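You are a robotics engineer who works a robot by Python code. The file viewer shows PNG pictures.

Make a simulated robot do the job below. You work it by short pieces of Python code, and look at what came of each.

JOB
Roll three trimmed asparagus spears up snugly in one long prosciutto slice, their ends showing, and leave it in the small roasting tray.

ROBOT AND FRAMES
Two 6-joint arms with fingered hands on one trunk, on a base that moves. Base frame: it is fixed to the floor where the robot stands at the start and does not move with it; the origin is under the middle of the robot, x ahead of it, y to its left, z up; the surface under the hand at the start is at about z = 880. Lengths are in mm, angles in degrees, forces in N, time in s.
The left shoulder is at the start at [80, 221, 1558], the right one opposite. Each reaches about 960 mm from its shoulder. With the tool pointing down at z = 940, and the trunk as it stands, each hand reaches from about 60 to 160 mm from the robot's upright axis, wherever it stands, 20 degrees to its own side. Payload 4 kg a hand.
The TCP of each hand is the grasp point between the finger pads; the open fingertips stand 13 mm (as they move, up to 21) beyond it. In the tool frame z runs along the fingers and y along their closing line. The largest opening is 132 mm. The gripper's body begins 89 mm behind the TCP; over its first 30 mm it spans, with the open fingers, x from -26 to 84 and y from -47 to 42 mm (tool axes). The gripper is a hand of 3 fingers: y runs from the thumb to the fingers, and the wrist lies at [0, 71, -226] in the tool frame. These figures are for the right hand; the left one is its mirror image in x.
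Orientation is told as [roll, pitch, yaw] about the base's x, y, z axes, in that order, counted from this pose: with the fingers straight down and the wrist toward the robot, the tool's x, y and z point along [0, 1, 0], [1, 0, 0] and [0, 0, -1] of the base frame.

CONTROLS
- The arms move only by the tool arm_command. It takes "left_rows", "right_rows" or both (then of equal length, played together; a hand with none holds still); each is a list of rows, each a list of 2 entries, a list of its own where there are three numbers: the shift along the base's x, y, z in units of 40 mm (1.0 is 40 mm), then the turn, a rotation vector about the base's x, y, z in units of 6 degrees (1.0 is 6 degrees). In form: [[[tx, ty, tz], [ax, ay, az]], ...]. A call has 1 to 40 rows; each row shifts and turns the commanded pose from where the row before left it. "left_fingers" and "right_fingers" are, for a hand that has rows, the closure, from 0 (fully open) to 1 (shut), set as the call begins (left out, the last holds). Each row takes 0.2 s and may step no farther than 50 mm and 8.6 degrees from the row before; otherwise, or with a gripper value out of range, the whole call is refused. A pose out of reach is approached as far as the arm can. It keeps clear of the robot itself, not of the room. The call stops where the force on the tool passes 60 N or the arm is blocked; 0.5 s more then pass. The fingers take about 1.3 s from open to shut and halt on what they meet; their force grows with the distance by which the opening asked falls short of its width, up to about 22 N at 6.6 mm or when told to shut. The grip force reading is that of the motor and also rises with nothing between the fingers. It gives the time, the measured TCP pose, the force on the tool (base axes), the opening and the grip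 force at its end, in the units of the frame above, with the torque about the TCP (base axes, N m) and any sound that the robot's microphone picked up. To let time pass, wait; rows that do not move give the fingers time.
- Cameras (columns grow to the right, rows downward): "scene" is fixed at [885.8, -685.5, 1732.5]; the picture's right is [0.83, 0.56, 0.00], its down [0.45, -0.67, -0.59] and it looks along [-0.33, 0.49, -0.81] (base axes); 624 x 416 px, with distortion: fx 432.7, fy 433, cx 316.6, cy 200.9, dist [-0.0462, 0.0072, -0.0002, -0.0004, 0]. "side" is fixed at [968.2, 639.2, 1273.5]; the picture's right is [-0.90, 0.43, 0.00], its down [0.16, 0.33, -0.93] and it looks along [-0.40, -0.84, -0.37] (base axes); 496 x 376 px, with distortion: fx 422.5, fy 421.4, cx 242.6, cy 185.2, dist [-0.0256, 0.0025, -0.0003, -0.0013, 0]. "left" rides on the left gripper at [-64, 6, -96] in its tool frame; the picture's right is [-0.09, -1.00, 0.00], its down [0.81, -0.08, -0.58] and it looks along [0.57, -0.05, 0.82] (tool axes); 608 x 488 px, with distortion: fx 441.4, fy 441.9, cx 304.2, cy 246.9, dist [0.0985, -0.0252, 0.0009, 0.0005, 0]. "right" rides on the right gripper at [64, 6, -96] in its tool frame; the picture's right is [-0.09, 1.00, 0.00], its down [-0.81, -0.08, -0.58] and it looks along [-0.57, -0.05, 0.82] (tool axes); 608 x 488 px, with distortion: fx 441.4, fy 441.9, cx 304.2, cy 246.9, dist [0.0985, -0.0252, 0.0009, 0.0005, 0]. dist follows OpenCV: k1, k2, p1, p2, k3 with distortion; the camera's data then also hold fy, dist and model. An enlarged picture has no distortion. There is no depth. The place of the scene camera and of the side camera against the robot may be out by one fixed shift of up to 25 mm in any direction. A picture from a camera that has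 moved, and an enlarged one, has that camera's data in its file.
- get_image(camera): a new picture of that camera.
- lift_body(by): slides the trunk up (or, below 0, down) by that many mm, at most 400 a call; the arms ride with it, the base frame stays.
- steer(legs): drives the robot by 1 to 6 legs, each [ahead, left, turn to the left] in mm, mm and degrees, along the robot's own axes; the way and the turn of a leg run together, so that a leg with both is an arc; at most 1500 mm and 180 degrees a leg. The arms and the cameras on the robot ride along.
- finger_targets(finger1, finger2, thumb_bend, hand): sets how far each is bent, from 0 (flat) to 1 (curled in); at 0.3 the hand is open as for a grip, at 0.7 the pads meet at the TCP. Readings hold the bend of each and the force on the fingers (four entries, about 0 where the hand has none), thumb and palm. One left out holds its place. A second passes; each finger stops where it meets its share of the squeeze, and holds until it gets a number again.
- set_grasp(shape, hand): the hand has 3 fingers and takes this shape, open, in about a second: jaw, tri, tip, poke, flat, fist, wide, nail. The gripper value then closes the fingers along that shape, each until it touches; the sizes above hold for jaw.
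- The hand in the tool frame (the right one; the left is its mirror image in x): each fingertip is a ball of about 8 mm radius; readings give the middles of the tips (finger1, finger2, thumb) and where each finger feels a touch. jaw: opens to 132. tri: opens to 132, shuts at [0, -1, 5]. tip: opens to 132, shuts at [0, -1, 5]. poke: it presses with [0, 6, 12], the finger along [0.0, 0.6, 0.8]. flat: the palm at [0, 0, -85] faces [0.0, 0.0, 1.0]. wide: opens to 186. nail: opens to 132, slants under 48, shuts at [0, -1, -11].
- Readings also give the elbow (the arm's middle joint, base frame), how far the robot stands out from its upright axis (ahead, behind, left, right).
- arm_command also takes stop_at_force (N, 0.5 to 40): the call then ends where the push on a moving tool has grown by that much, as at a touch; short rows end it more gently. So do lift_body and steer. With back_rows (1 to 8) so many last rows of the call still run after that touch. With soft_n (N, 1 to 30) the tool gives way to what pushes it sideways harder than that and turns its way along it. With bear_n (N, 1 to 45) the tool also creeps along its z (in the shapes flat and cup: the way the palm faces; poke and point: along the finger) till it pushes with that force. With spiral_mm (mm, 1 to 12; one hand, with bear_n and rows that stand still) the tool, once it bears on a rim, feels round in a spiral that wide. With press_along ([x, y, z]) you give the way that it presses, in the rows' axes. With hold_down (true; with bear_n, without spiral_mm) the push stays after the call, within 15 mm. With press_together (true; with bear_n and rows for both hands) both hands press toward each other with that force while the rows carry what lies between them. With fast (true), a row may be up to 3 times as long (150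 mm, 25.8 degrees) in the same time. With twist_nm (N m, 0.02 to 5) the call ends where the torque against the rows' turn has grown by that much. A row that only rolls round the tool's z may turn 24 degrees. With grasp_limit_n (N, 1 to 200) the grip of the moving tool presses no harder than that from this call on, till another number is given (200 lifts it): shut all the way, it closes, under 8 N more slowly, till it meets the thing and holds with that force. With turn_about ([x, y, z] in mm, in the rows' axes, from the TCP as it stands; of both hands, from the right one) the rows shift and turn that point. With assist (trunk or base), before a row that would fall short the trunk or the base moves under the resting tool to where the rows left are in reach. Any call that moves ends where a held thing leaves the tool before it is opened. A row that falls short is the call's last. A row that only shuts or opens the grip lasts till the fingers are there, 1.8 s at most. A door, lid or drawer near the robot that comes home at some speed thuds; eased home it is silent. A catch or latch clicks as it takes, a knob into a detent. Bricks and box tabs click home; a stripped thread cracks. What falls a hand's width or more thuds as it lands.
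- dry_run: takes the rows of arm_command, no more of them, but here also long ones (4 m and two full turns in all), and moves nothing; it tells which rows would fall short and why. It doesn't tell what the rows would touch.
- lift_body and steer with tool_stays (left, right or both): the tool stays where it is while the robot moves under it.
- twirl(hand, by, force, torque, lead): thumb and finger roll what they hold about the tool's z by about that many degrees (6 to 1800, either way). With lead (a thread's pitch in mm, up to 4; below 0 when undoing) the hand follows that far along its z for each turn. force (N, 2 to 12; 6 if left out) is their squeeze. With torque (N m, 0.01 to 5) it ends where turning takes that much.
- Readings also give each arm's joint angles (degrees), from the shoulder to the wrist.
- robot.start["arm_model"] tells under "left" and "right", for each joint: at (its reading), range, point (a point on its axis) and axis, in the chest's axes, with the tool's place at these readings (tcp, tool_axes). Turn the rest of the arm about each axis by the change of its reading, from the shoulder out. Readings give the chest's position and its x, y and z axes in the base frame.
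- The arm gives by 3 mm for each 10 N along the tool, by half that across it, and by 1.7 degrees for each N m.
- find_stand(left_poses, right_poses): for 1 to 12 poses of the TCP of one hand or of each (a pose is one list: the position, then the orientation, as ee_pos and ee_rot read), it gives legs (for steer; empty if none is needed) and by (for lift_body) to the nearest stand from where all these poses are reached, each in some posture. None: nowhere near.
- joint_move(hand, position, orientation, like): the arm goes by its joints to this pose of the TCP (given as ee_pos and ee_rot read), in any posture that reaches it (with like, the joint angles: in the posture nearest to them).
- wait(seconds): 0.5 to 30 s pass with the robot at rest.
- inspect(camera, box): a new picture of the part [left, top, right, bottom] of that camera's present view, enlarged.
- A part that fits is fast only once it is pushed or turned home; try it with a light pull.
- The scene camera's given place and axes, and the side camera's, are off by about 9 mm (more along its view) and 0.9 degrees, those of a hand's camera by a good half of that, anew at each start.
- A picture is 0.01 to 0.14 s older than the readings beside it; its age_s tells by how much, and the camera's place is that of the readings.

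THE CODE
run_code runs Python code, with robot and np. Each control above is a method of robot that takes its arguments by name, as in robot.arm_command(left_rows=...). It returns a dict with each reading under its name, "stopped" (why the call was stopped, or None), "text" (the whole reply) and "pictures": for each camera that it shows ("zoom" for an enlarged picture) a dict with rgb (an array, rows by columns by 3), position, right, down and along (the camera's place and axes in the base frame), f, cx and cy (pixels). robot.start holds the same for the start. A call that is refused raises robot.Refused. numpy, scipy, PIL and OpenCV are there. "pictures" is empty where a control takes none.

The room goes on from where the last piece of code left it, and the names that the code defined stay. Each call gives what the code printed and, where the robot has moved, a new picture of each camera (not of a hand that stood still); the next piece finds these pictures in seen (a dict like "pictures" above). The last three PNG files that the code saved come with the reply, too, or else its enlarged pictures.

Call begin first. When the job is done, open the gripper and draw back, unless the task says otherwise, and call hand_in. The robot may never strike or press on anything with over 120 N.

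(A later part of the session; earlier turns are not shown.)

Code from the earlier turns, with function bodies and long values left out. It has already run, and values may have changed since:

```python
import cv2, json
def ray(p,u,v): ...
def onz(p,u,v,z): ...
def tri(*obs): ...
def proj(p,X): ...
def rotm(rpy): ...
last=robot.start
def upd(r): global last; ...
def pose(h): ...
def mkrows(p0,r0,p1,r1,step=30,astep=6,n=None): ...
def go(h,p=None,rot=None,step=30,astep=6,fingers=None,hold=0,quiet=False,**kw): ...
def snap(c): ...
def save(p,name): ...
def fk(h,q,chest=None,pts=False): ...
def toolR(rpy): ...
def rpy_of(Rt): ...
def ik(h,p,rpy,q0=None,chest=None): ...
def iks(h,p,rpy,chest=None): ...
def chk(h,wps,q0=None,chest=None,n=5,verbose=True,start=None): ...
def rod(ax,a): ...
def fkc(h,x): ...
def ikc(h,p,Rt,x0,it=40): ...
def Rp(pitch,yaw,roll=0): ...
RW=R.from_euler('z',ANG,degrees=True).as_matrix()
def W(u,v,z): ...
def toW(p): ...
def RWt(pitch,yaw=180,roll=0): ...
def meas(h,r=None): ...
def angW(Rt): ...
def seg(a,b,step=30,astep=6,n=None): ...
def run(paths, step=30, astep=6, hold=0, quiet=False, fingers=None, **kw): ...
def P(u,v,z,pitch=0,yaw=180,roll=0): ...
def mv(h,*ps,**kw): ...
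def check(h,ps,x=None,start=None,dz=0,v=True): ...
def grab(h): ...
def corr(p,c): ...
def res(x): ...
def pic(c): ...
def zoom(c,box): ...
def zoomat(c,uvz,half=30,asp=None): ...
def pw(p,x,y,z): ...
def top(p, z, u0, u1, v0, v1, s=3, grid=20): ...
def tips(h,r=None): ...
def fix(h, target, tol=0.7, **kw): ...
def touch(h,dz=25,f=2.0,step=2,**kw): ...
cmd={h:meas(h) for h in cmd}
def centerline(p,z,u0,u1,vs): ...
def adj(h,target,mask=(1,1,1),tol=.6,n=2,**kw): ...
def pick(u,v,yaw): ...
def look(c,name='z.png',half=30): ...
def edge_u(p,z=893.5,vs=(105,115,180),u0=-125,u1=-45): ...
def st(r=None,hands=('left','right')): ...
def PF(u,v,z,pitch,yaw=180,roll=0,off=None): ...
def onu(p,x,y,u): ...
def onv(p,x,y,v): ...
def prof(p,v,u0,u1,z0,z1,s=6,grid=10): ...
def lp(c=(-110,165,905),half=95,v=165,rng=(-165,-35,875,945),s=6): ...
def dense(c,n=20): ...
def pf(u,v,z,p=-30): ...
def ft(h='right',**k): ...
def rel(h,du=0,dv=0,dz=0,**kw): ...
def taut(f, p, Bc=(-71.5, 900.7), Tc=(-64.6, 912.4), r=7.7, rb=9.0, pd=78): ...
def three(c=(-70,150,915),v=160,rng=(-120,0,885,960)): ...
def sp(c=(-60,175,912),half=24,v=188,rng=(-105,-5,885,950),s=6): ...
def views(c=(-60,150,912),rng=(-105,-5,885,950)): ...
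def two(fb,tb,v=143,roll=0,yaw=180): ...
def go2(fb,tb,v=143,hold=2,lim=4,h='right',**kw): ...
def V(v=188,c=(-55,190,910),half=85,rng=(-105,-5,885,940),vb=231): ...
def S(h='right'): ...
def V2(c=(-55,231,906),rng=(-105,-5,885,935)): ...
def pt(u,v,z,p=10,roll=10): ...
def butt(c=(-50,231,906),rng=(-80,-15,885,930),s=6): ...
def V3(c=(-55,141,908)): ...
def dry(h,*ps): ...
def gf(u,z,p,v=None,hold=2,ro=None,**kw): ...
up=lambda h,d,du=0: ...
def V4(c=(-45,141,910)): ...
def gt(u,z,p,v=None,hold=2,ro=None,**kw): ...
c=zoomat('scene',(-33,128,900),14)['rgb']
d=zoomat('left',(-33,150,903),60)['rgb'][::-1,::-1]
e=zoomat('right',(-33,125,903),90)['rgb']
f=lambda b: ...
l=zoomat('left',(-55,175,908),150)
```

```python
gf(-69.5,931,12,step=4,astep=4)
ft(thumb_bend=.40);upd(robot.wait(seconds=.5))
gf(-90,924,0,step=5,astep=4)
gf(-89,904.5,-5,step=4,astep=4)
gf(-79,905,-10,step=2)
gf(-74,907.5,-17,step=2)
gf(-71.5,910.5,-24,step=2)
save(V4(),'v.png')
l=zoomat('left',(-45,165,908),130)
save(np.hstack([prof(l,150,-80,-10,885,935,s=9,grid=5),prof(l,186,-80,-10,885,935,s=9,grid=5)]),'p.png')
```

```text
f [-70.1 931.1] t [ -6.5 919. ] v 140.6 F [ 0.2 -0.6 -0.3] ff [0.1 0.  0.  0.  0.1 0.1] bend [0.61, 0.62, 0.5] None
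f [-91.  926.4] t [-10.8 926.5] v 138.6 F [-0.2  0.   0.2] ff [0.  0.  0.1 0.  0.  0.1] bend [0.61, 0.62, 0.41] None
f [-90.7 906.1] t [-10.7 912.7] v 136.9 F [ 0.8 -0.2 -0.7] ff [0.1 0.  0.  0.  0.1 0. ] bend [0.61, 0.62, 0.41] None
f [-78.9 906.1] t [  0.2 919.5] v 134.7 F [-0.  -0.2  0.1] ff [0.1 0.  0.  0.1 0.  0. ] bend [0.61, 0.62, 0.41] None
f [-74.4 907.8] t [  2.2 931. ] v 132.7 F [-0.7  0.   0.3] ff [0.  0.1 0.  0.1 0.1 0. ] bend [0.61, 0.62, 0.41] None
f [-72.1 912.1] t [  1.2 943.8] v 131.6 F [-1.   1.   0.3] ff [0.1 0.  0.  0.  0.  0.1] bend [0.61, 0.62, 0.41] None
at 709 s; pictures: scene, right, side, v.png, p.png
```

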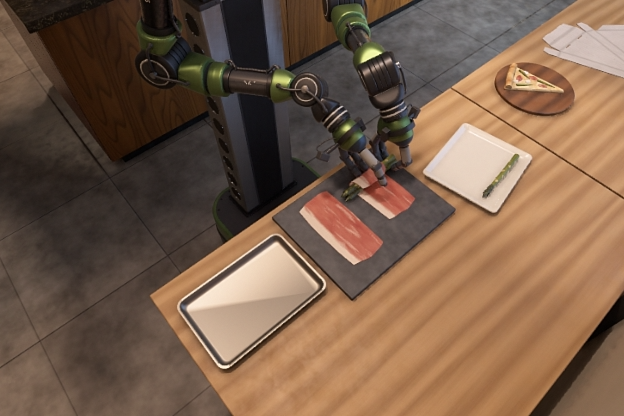

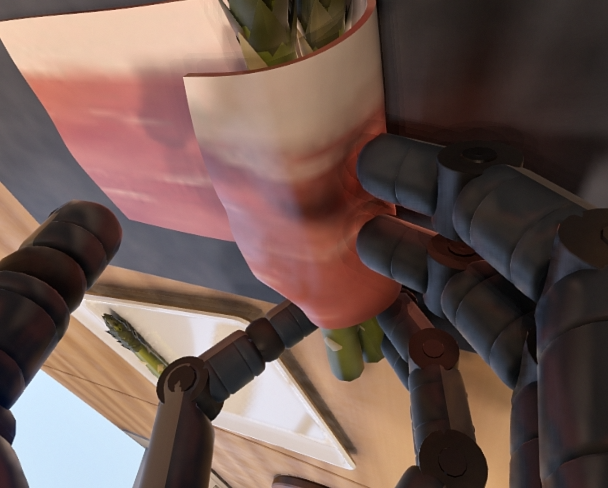

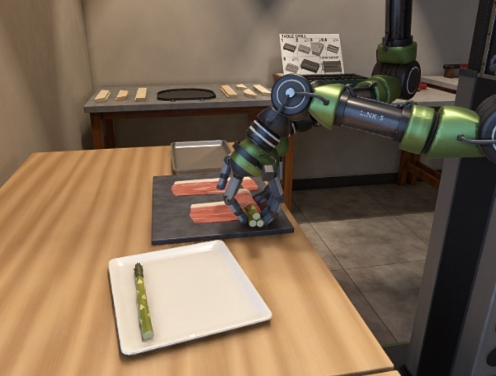

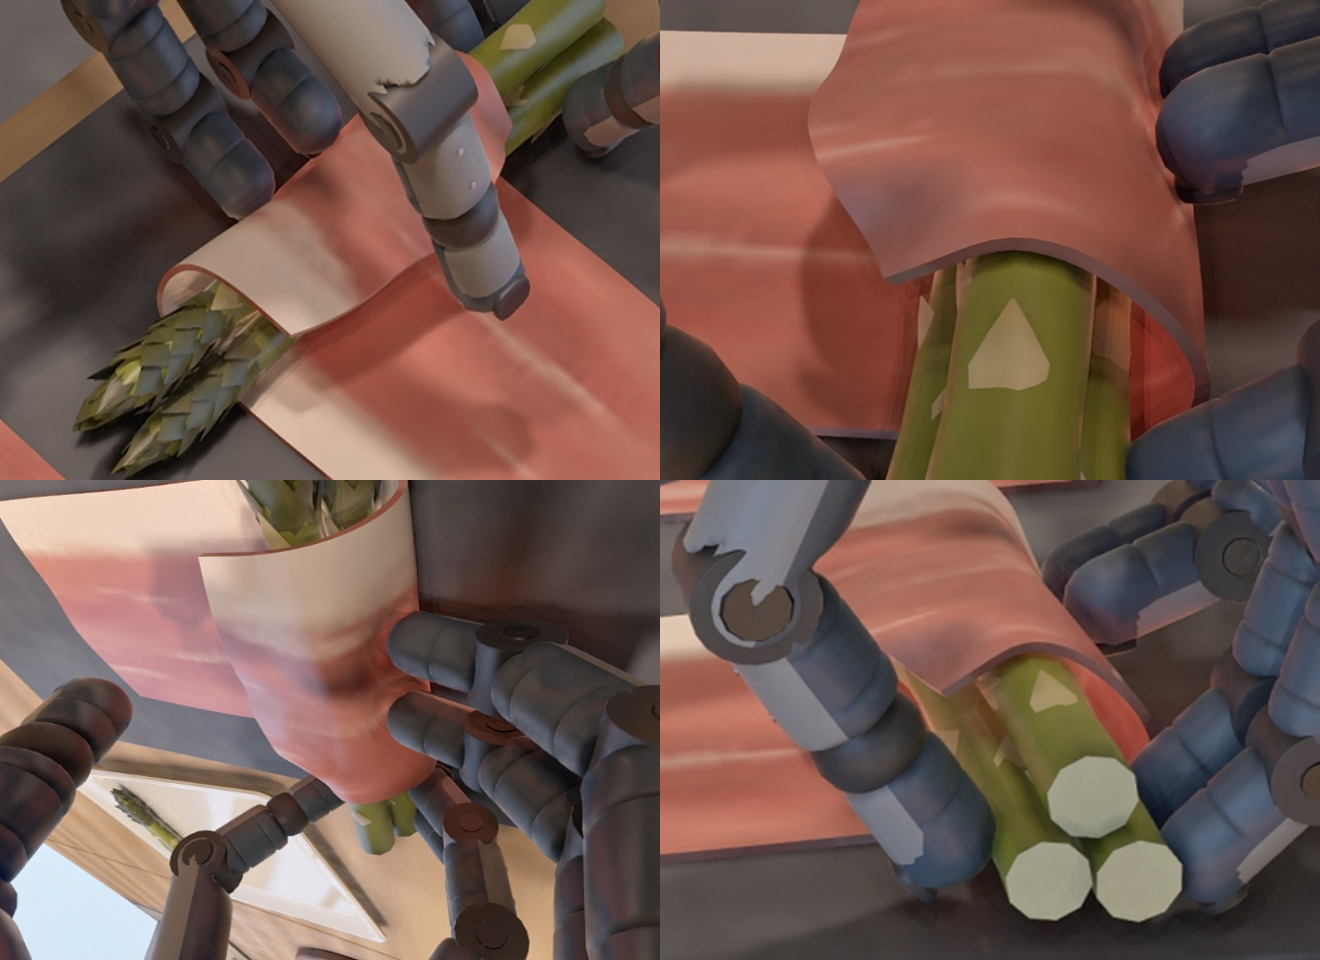

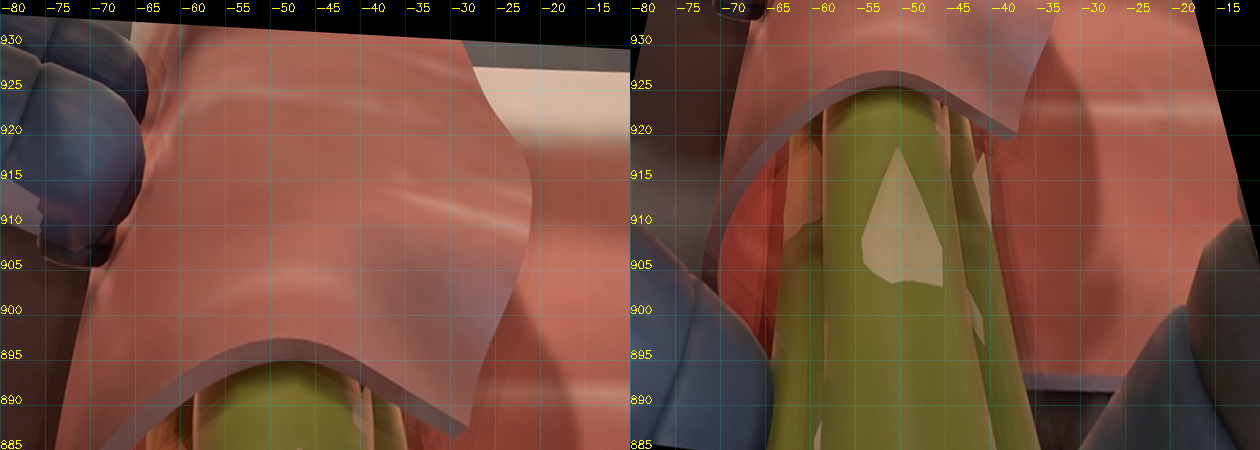

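```python
ft(thumb_bend=.635);upd(robot.wait(seconds=1.2));S()
TH=np.array(last['right_fingertips'])[2];print(TH)
gf(-70,912.5,-12,v=140,step=2,astep=3)
gf(-69.5,914,1,v=139,step=2,astep=3)
save(V4(),'v.png')
```

```text
f [-72.1 912.3] t [-32.1 930.5] v 133.9 F [-0.3 -0.3  0.3] ff [0.  0.  0.1 0.1 0.  0. ] bend [0.61, 0.62, 0.63] None
[  0.5 -21.9   4.1]
f [-70.9 914.2] t [-28.7 923.3] v 138.1 F [-0.2 -1.  -0.3] ff [0.1 0.1 0.  0.1 0.  0.1] bend [0.61, 0.62, 0.63] None
f [-69.9 915.2] t [-26.7 914.9] v 138.7 F [ 0.8 -0.3  0.4] ff [0.1 0.  0.  0.1 0.  0. ] bend [0.61, 0.62, 0.63] None
at 717 s; pictures: scene, right, side, v.png
```

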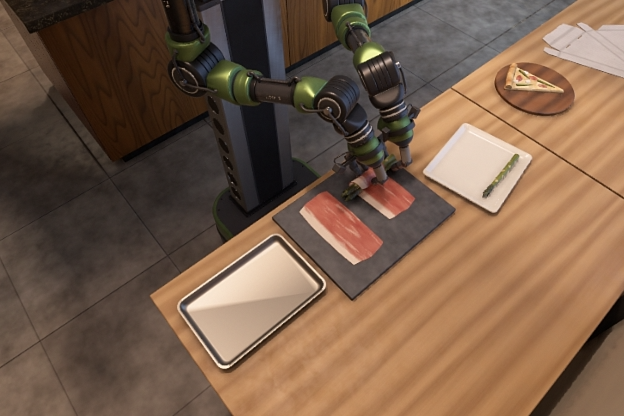

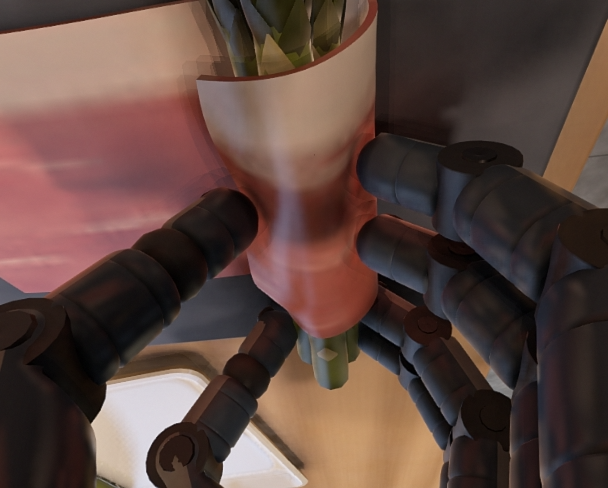

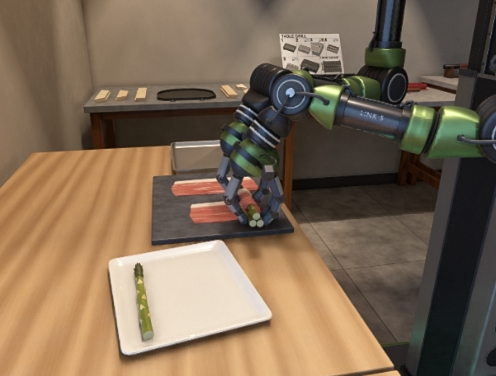

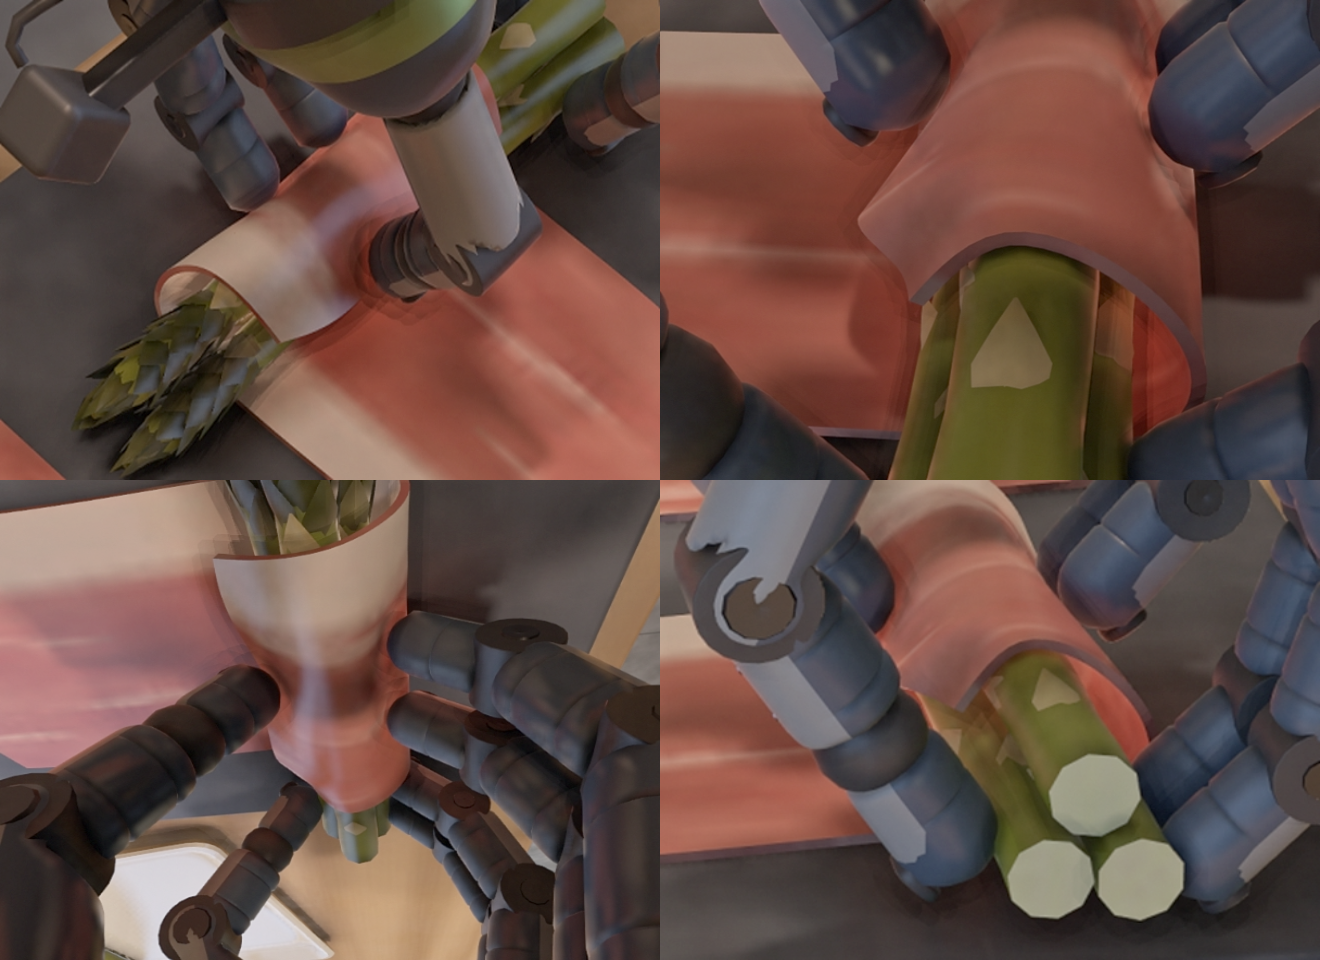

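```python
gf(-70,912,1,v=139,step=1.5,astep=3)
ft(thumb_bend=.665);upd(robot.wait(seconds=1.));S();S('left');print(last['right_finger_force'],last['right_mean force'])
save(V4(),'v.png')
def Z3(u=-35):
    c=zoomat('scene',(u,128,902),16)['rgb'];d=zoomat('left',(u,150,905),70)['rgb'][::-1,::-1];e=zoomat('right',(u,125,905),110)['rgb']
    f=lambda b:cv2.resize(np.ascontiguousarray((255*(b/255.)**.6).astype(np.uint8)),(480,380))
    return np.hstack([f(c),f(d),f(e)])
save(Z3(),'z.png')
```

```text
f [-70.  912.5] t [-26.8 912.2] v 137.0 F [-0.6 -0.3 -0.8] ff [0.  0.  0.1 0.1 0.1 0. ] bend [0.61, 0.62, 0.63] None
f [-69.9 912.8] t [-29.9 911.7] v 137.6 F [0.4 0.4 1.9] ff [0.1 0.  0.  0.  0.1 0. ] bend [0.61, 0.62, 0.66] None
f [-70.  904.6] t [-30.1 905.8] v 212.8 F [ 0.2  0.1 -1. ] ff [5.2 4.3 0.  0.  8.9 0. ] bend [0.63, 0.63, 0.62] None
0.1 [0.79, -0.28, 1.19]
at 724 s; pictures: scene, right, side, v.png, z.png
```

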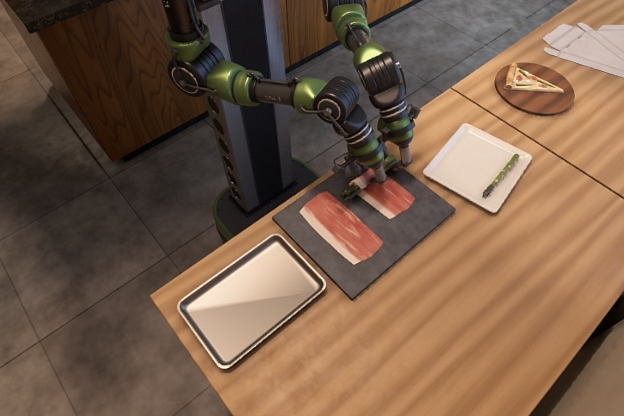

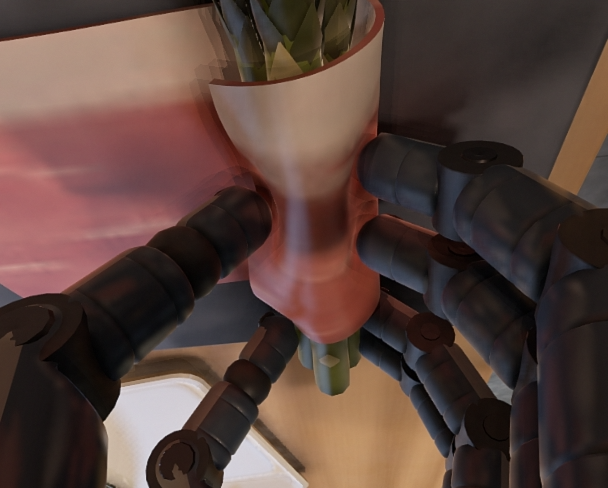

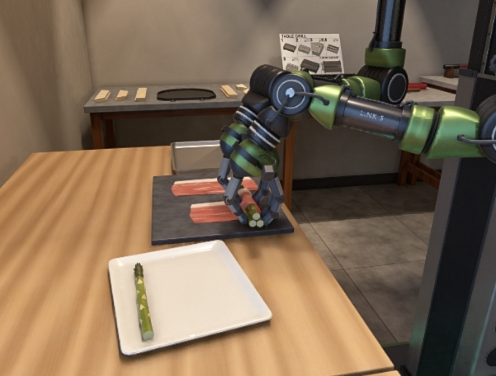

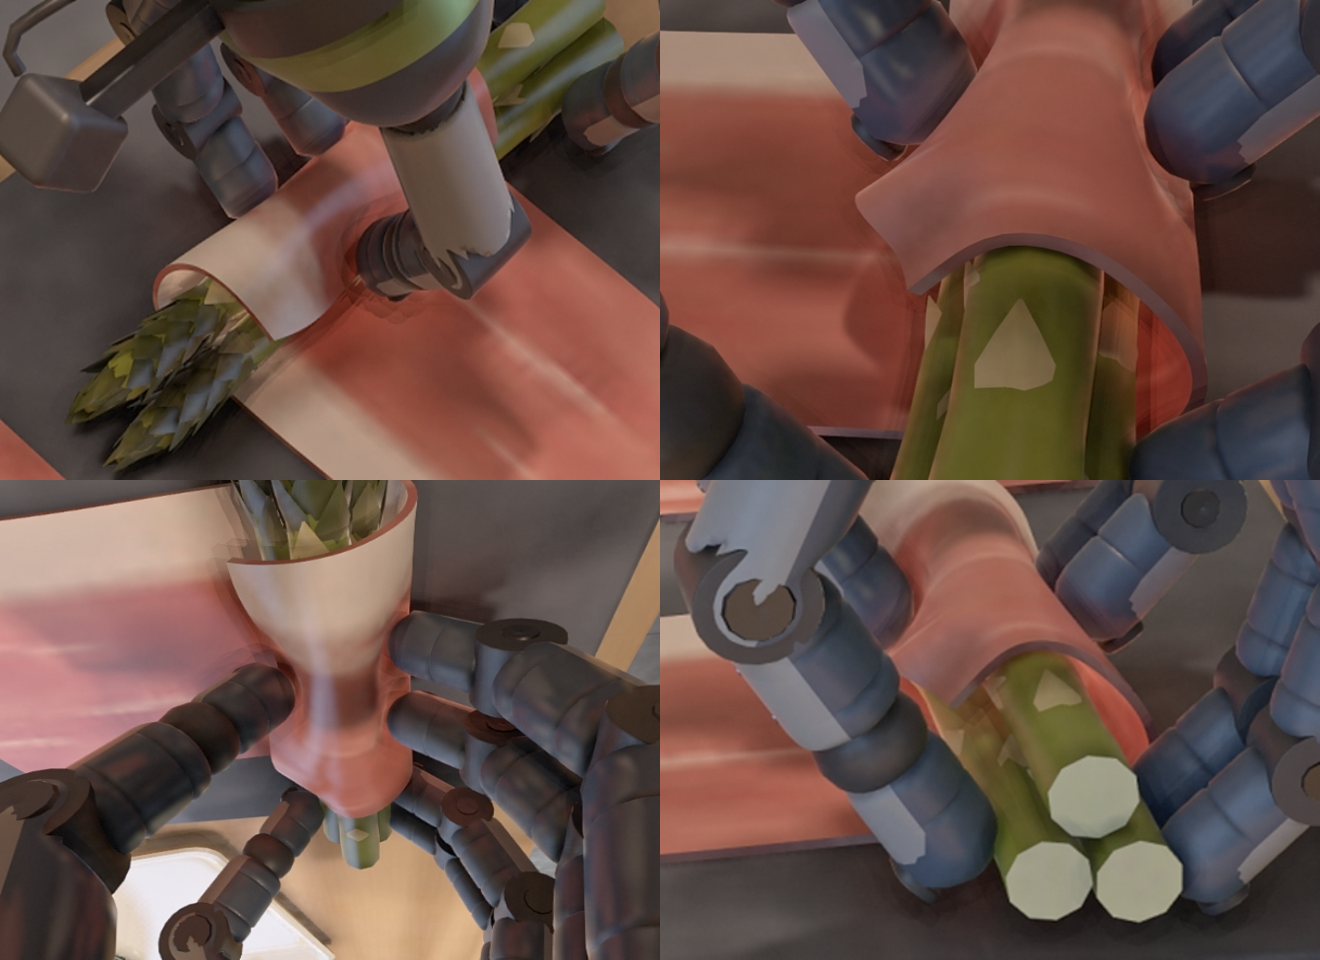

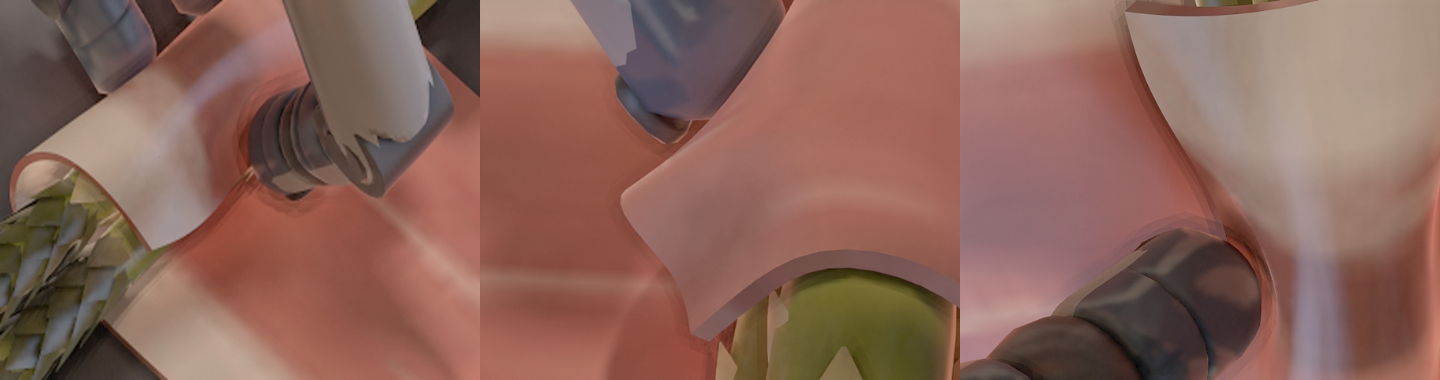

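```python
def MF(h='right'):
    m=last.get(h+'_mean force');return None if m is None else np.round(np.array(m)@RW,1)
ft(finger1=.56,finger2=.56);S();print(MF())
TH=np.array(last['right_fingertips'])[2];print(TH)
c=toW(cmd['right'][0]+cmd['right'][1]@TH);print(c,tips('right')[2]);VT=c[1]
gt(c[0]+1.2,c[2]-3,2,step=1,hold=3);print(MF())
gt(c[0]+2.2,c[2]-6,3,step=1,hold=3);print(MF())
save(V4(),'v.png');save(Z3(),'z.png')
```

```text
f [-78.4 913.5] t [-29.9 911.7] v 137.6 F [ 1.1 -0.   0.6] ff [0.1 0.  0.  0.  0.  0. ] bend [0.56, 0.56, 0.66] None
[1.1 0.2 1.4]
[ -0.3 -17.7   5.6]
[-30.  139.7 911. ] [-29.9 137.6 911.7]
f [-76.3 912.1] t [-27.8 909.3] v 138.6 F [ 1.2 -0.3  3. ] ff [0.  0.1 0.  0.1 0.  0. ] bend [0.56, 0.56, 0.66] None
[ 1.8 -0.2  2.5]
f [-76.2 909.2] t [-27.8 905.9] v 139.0 F [1.6 0.9 2.7] ff [0.1 0.  0.1 0.1 0.1 0.1] bend [0.56, 0.56, 0.66] None
[2.3 0.3 2.5]
at 732 s; pictures: scene, right, side, v.png, z.png
```

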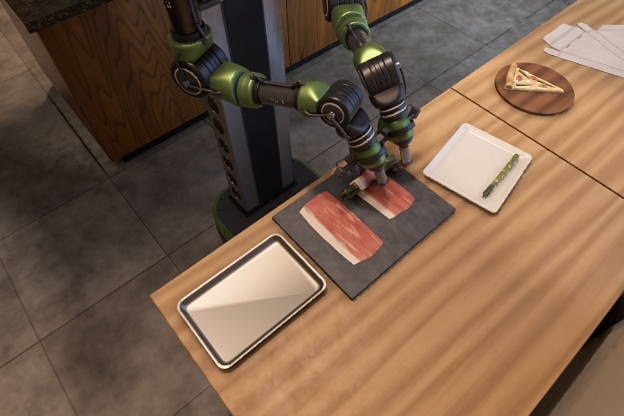

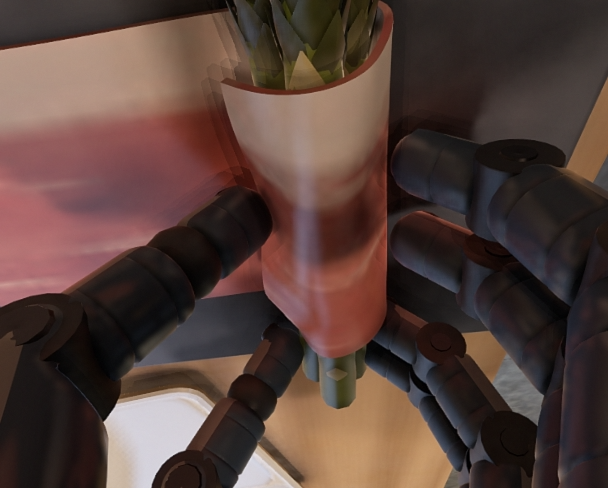

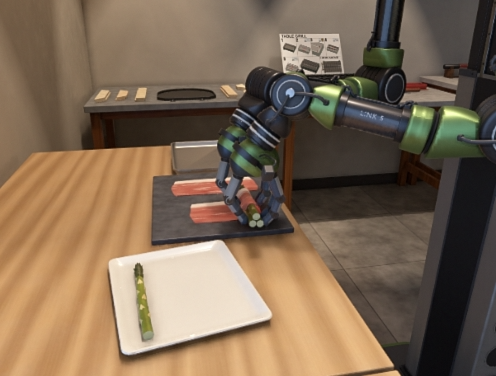

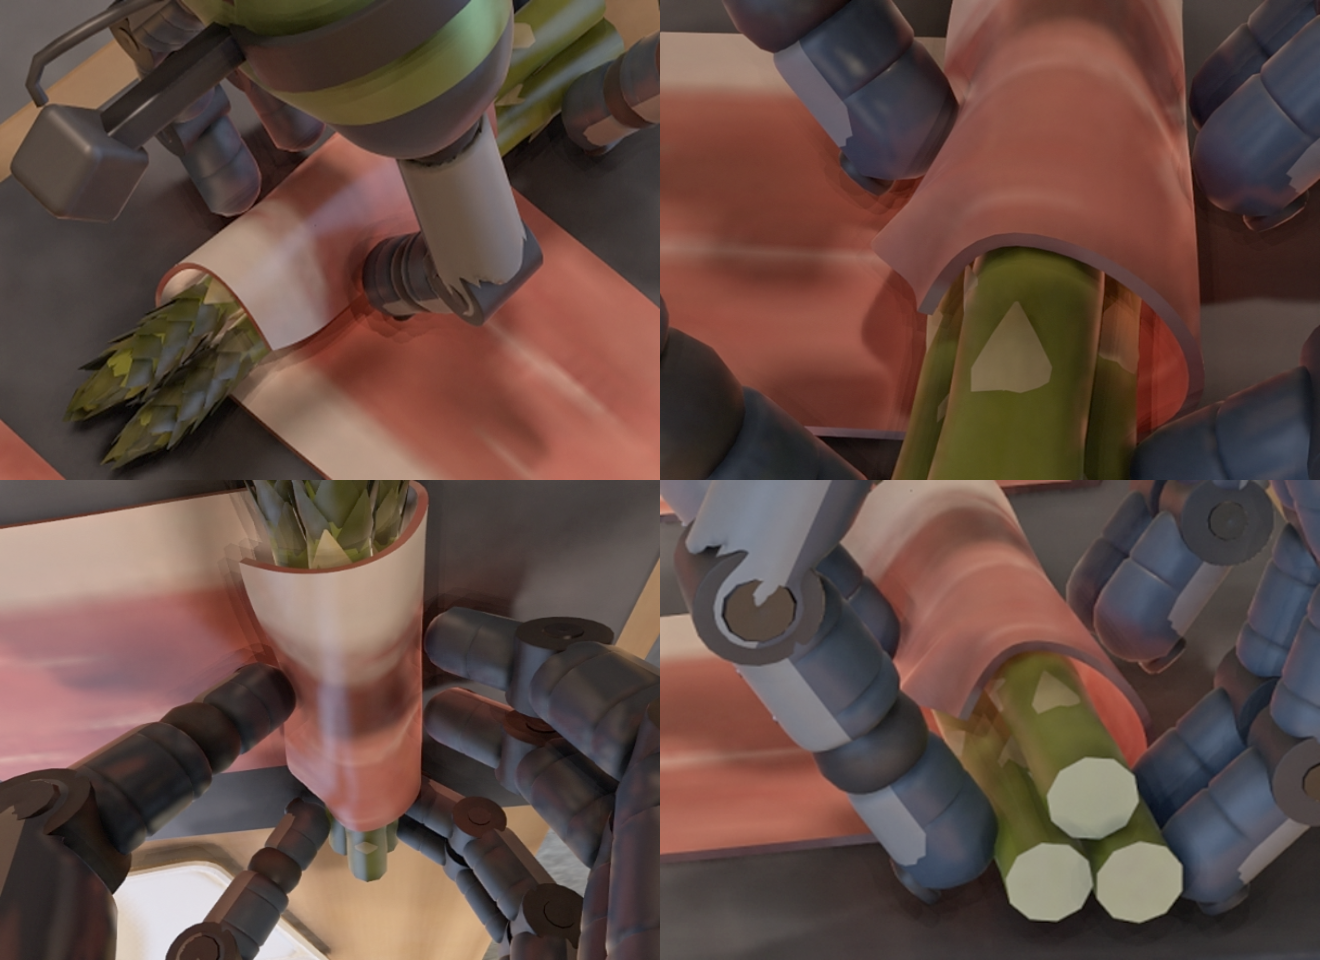

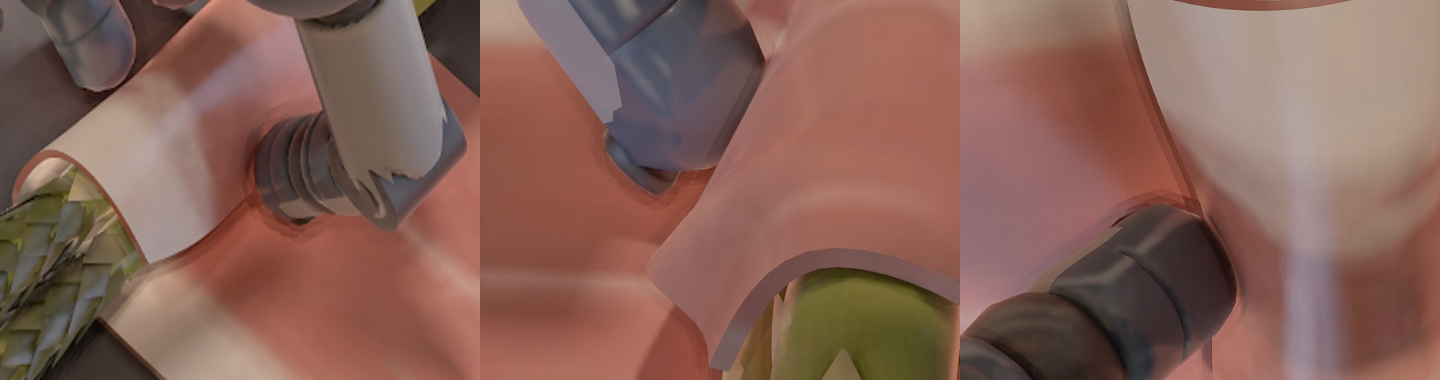

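```python
def mark(p,pts,size=(700,520),flip=False):
    im=(255*(p['rgb']/255.)**.6).astype(np.uint8).copy();H,Wd=im.shape[:2]
    im=cv2.resize(im,size);sx=size[0]/Wd;sy=size[1]/H
    for q,lab in pts:
        x,y=proj(p,W(*q))[0];cv2.circle(im,(int(x*sx),int(y*sy)),2,(0,255,255),-1)
        if lab: cv2.putText(im,lab,(int(x*sx)+4,int(y*sy)),0,.35,(255,255,0),1)
    return im
t=tips('right')[2]
pts=[((t[0]-7,v,z),str(z) if v==115 else '') for v in (115,125,135) for z in (894,898,902,906,910)]+[(tuple(t),'ball')]
a=mark(zoomat('scene',(t[0]-7,125,902),14),pts)
pts2=[((t[0]-7,v,z),str(z) if v==170 else '') for v in (150,160,170) for z in (894,898,902,906,910)]+[(tuple(t),'ball')]
b=mark(zoomat('left',(t[0]-7,155,905),80),pts2)
save(np.hstack([a,b]),'z.png')
```

```text
at 734 s; pictures: z.png
```

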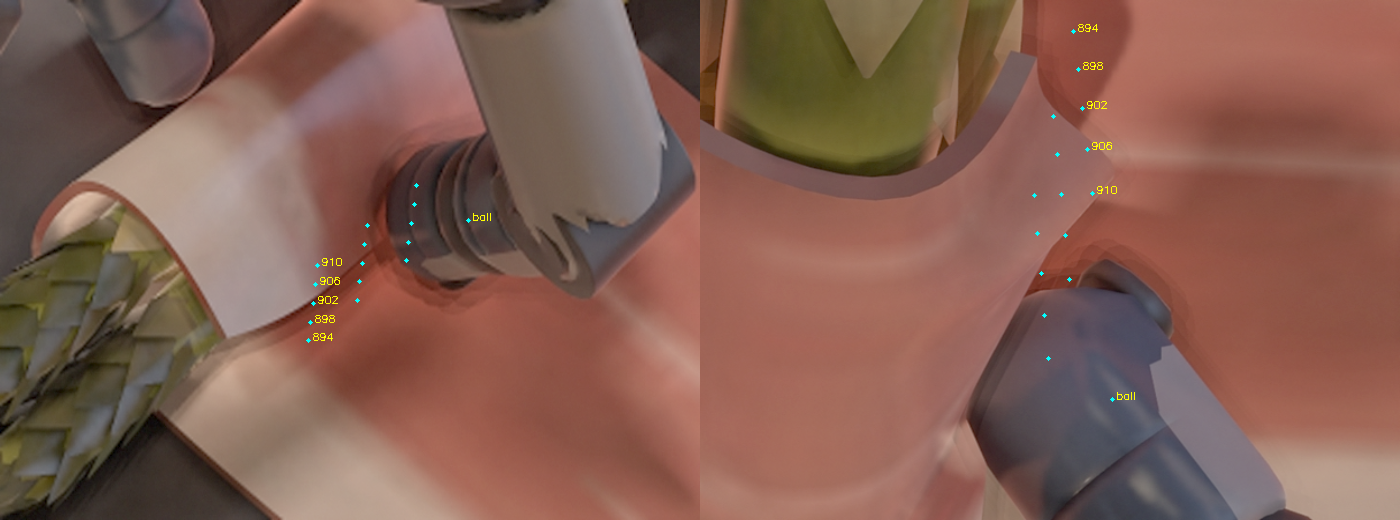

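```python
tb=.665
def nudge(h,du=0,dz=0,dp=0,about=None,hold=3):
    p,R=cmd[h]
    if dp:
        a=p+R@about; Rn=RW@__import__('scipy.spatial.transform',fromlist=['Rotation']).Rotation.from_rotvec([0,np.radians(dp),0]).as_matrix()@RW.T@R
        p=a-Rn@about;R=Rn
    return (p+RW@np.array([du,0,dz]),R)
def unroll(n,db=.012,Ft=1.8):
    global tb
    for i in range(n):
        tb-=db
        upd(robot.finger_targets(hand='right',thumb_bend=tb));upd(robot.wait(seconds=.5));f1=MF();b1=last['right_bend'][2];t1=tips('right')[2]
        du=-155*db*np.clip(1+(Ft-0.9-f1[0])*.6,0.2,1.5)
        mv('right',nudge('right',du),step=1,hold=3,quiet=True);f2=MF();t=tips('right')[2]
        print(round(tb,3),b1,f1[[0,2]],t1[[0,2]].round(1),'du',round(du,1),f2[[0,2]],t[[0,2]].round(1),last['stopped'])
unroll(5)
save(V4(),'v.png');save(Z3(),'z.png')
```

```text
0.653 0.64 [0.7 0.5] [-27.7 907.6] du -2.1 [1.1 0.9] [-30.1 906.6] None
0.641 0.63 [0.9 0.2] [-28.5 907.1] du -1.9 [1.6 0.2] [-29.1 907.3] None
0.629 0.62 [0.2 0.4] [-27.5 906.5] du -2.6 [0.9 1. ] [-27.9 906. ] None
0.617 0.61 [0.7 0.6] [-26.6 905.4] du -2.1 [1.5 0.4] [-27.6 906. ] None
0.605 0.59 [0.7 0.3] [-28.5 908. ] du -2.1 [1.5 0.5] [-28.8 907.6] None
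at 750 s; pictures: scene, right, side, v.png, z.png
```

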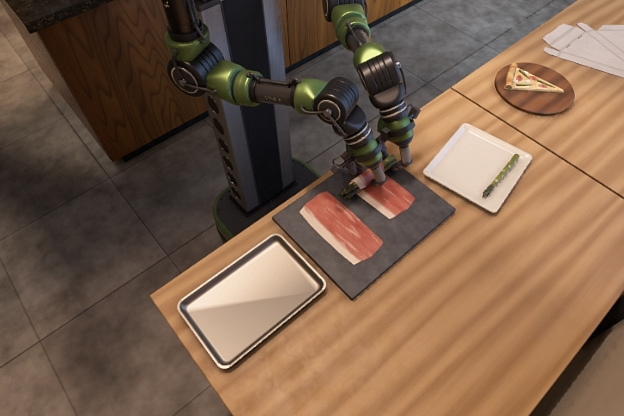

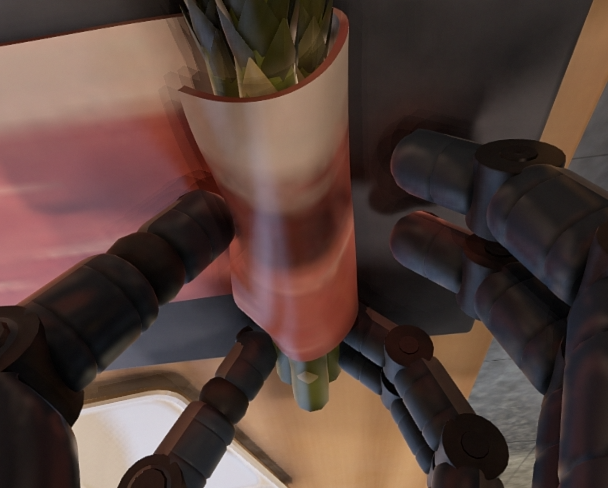

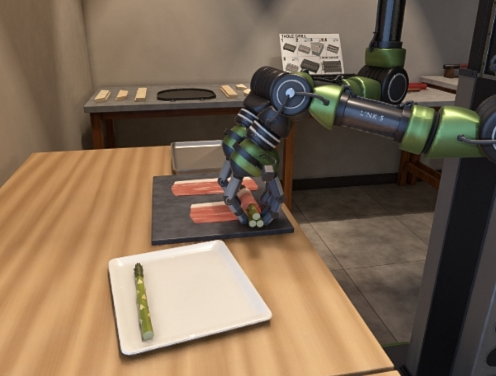

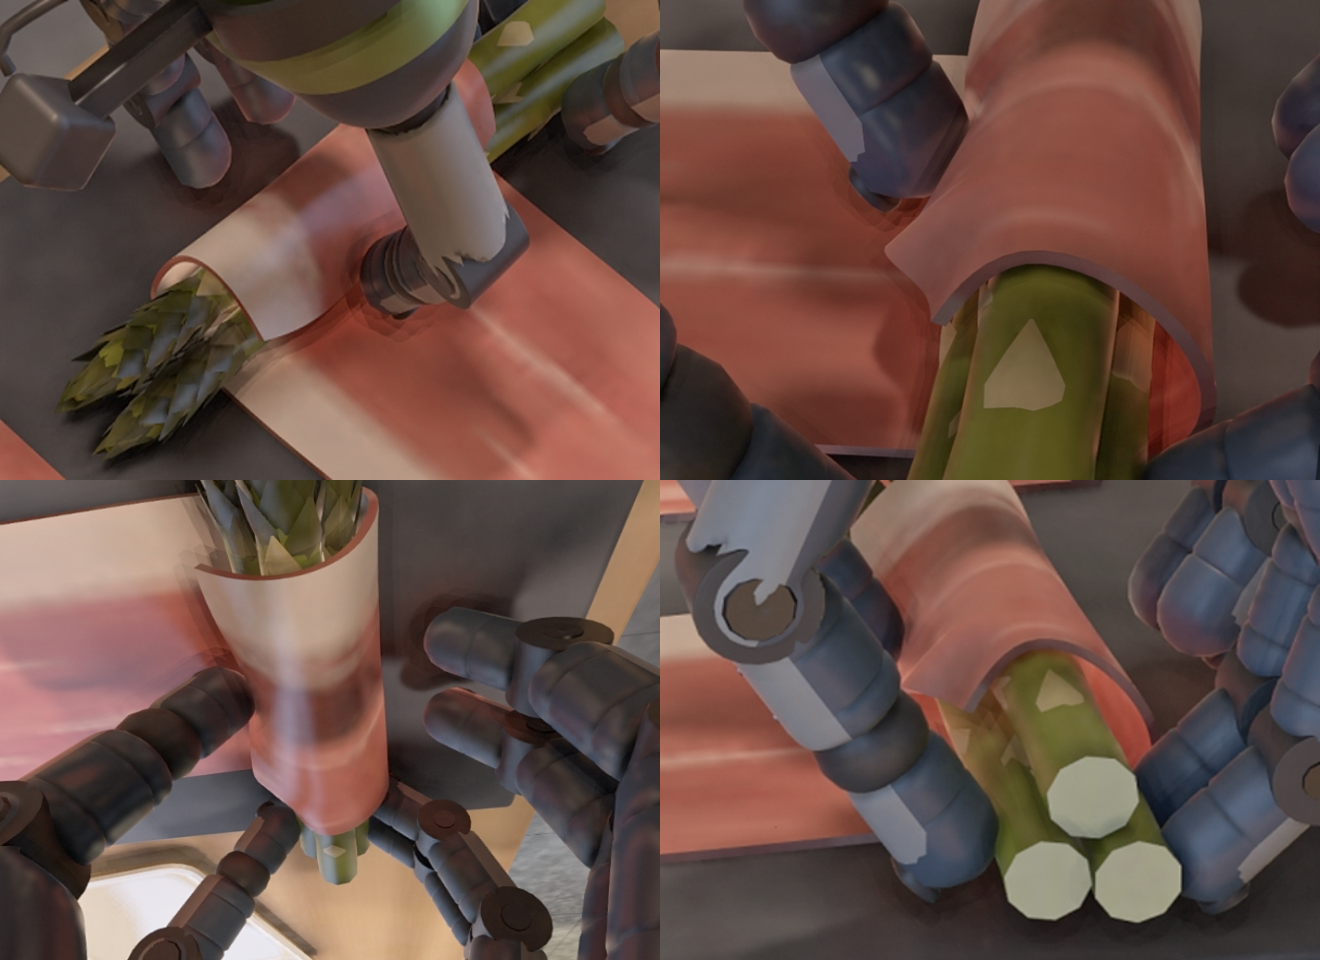

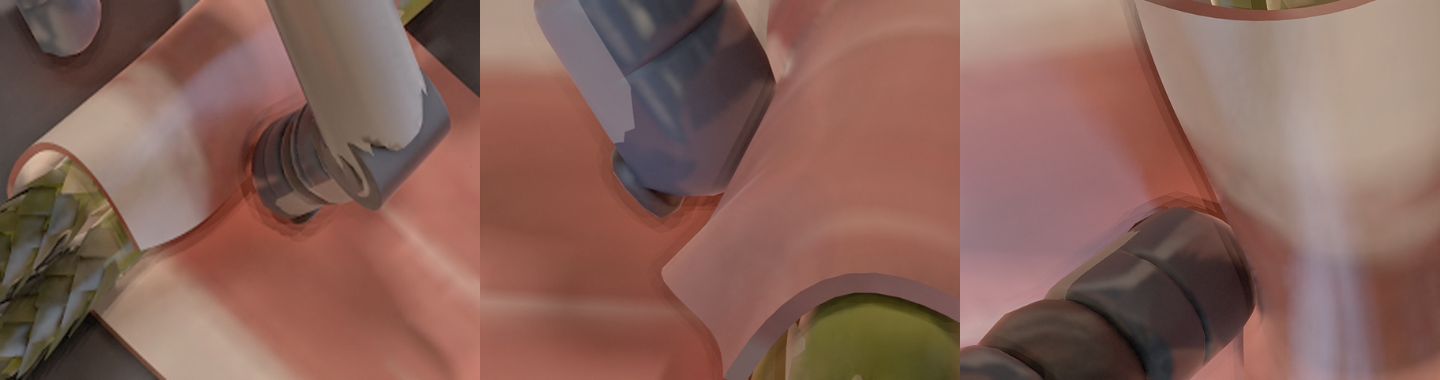

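```python
mv('right',nudge('right',7,2),nudge('right',16,8),step=2,hold=1,quiet=True);S()
mv('right',nudge('right',2,30),step=6,hold=1,quiet=True);S()
rel('left',du=-10,dz=-.5,step=1.5,hold=2,quiet=True);S('left')
save(V4((-55,141,912)),'v.png')
def PP(u=-55):
    l=zoomat('left',(u,170,910),150)
    return np.hstack([prof(l,150,u-35,u+35,885,935,s=7,grid=5),prof(l,185,u-35,u+35,885,935,s=7,grid=5),prof(snap('right'),94,u-35,u+35,885,935,s=7,grid=5)])
save(PP(),'p.png')
```

```text
f [-71.8 917.4] t [-14.6 914. ] v 137.8 F [-0.8 -0.4 -0.4] ff [0.  0.1 0.  0.1 0.  0. ] bend [0.56, 0.56, 0.6] None
f [-70.8 947.1] t [-13.6 943.7] v 138.4 F [ 0.5  0.7 -0.2] ff [0.  0.  0.1 0.1 0.  0. ] bend [0.56, 0.56, 0.6] None
f [-79.5 903.1] t [-39.6 904.3] v 212.0 F [1.  0.5 0.3] ff [4.7 4.5 0.  0.  9.3 0. ] bend [0.63, 0.63, 0.62] None
at 760 s; pictures: scene, right, left, side, v.png, p.png
```

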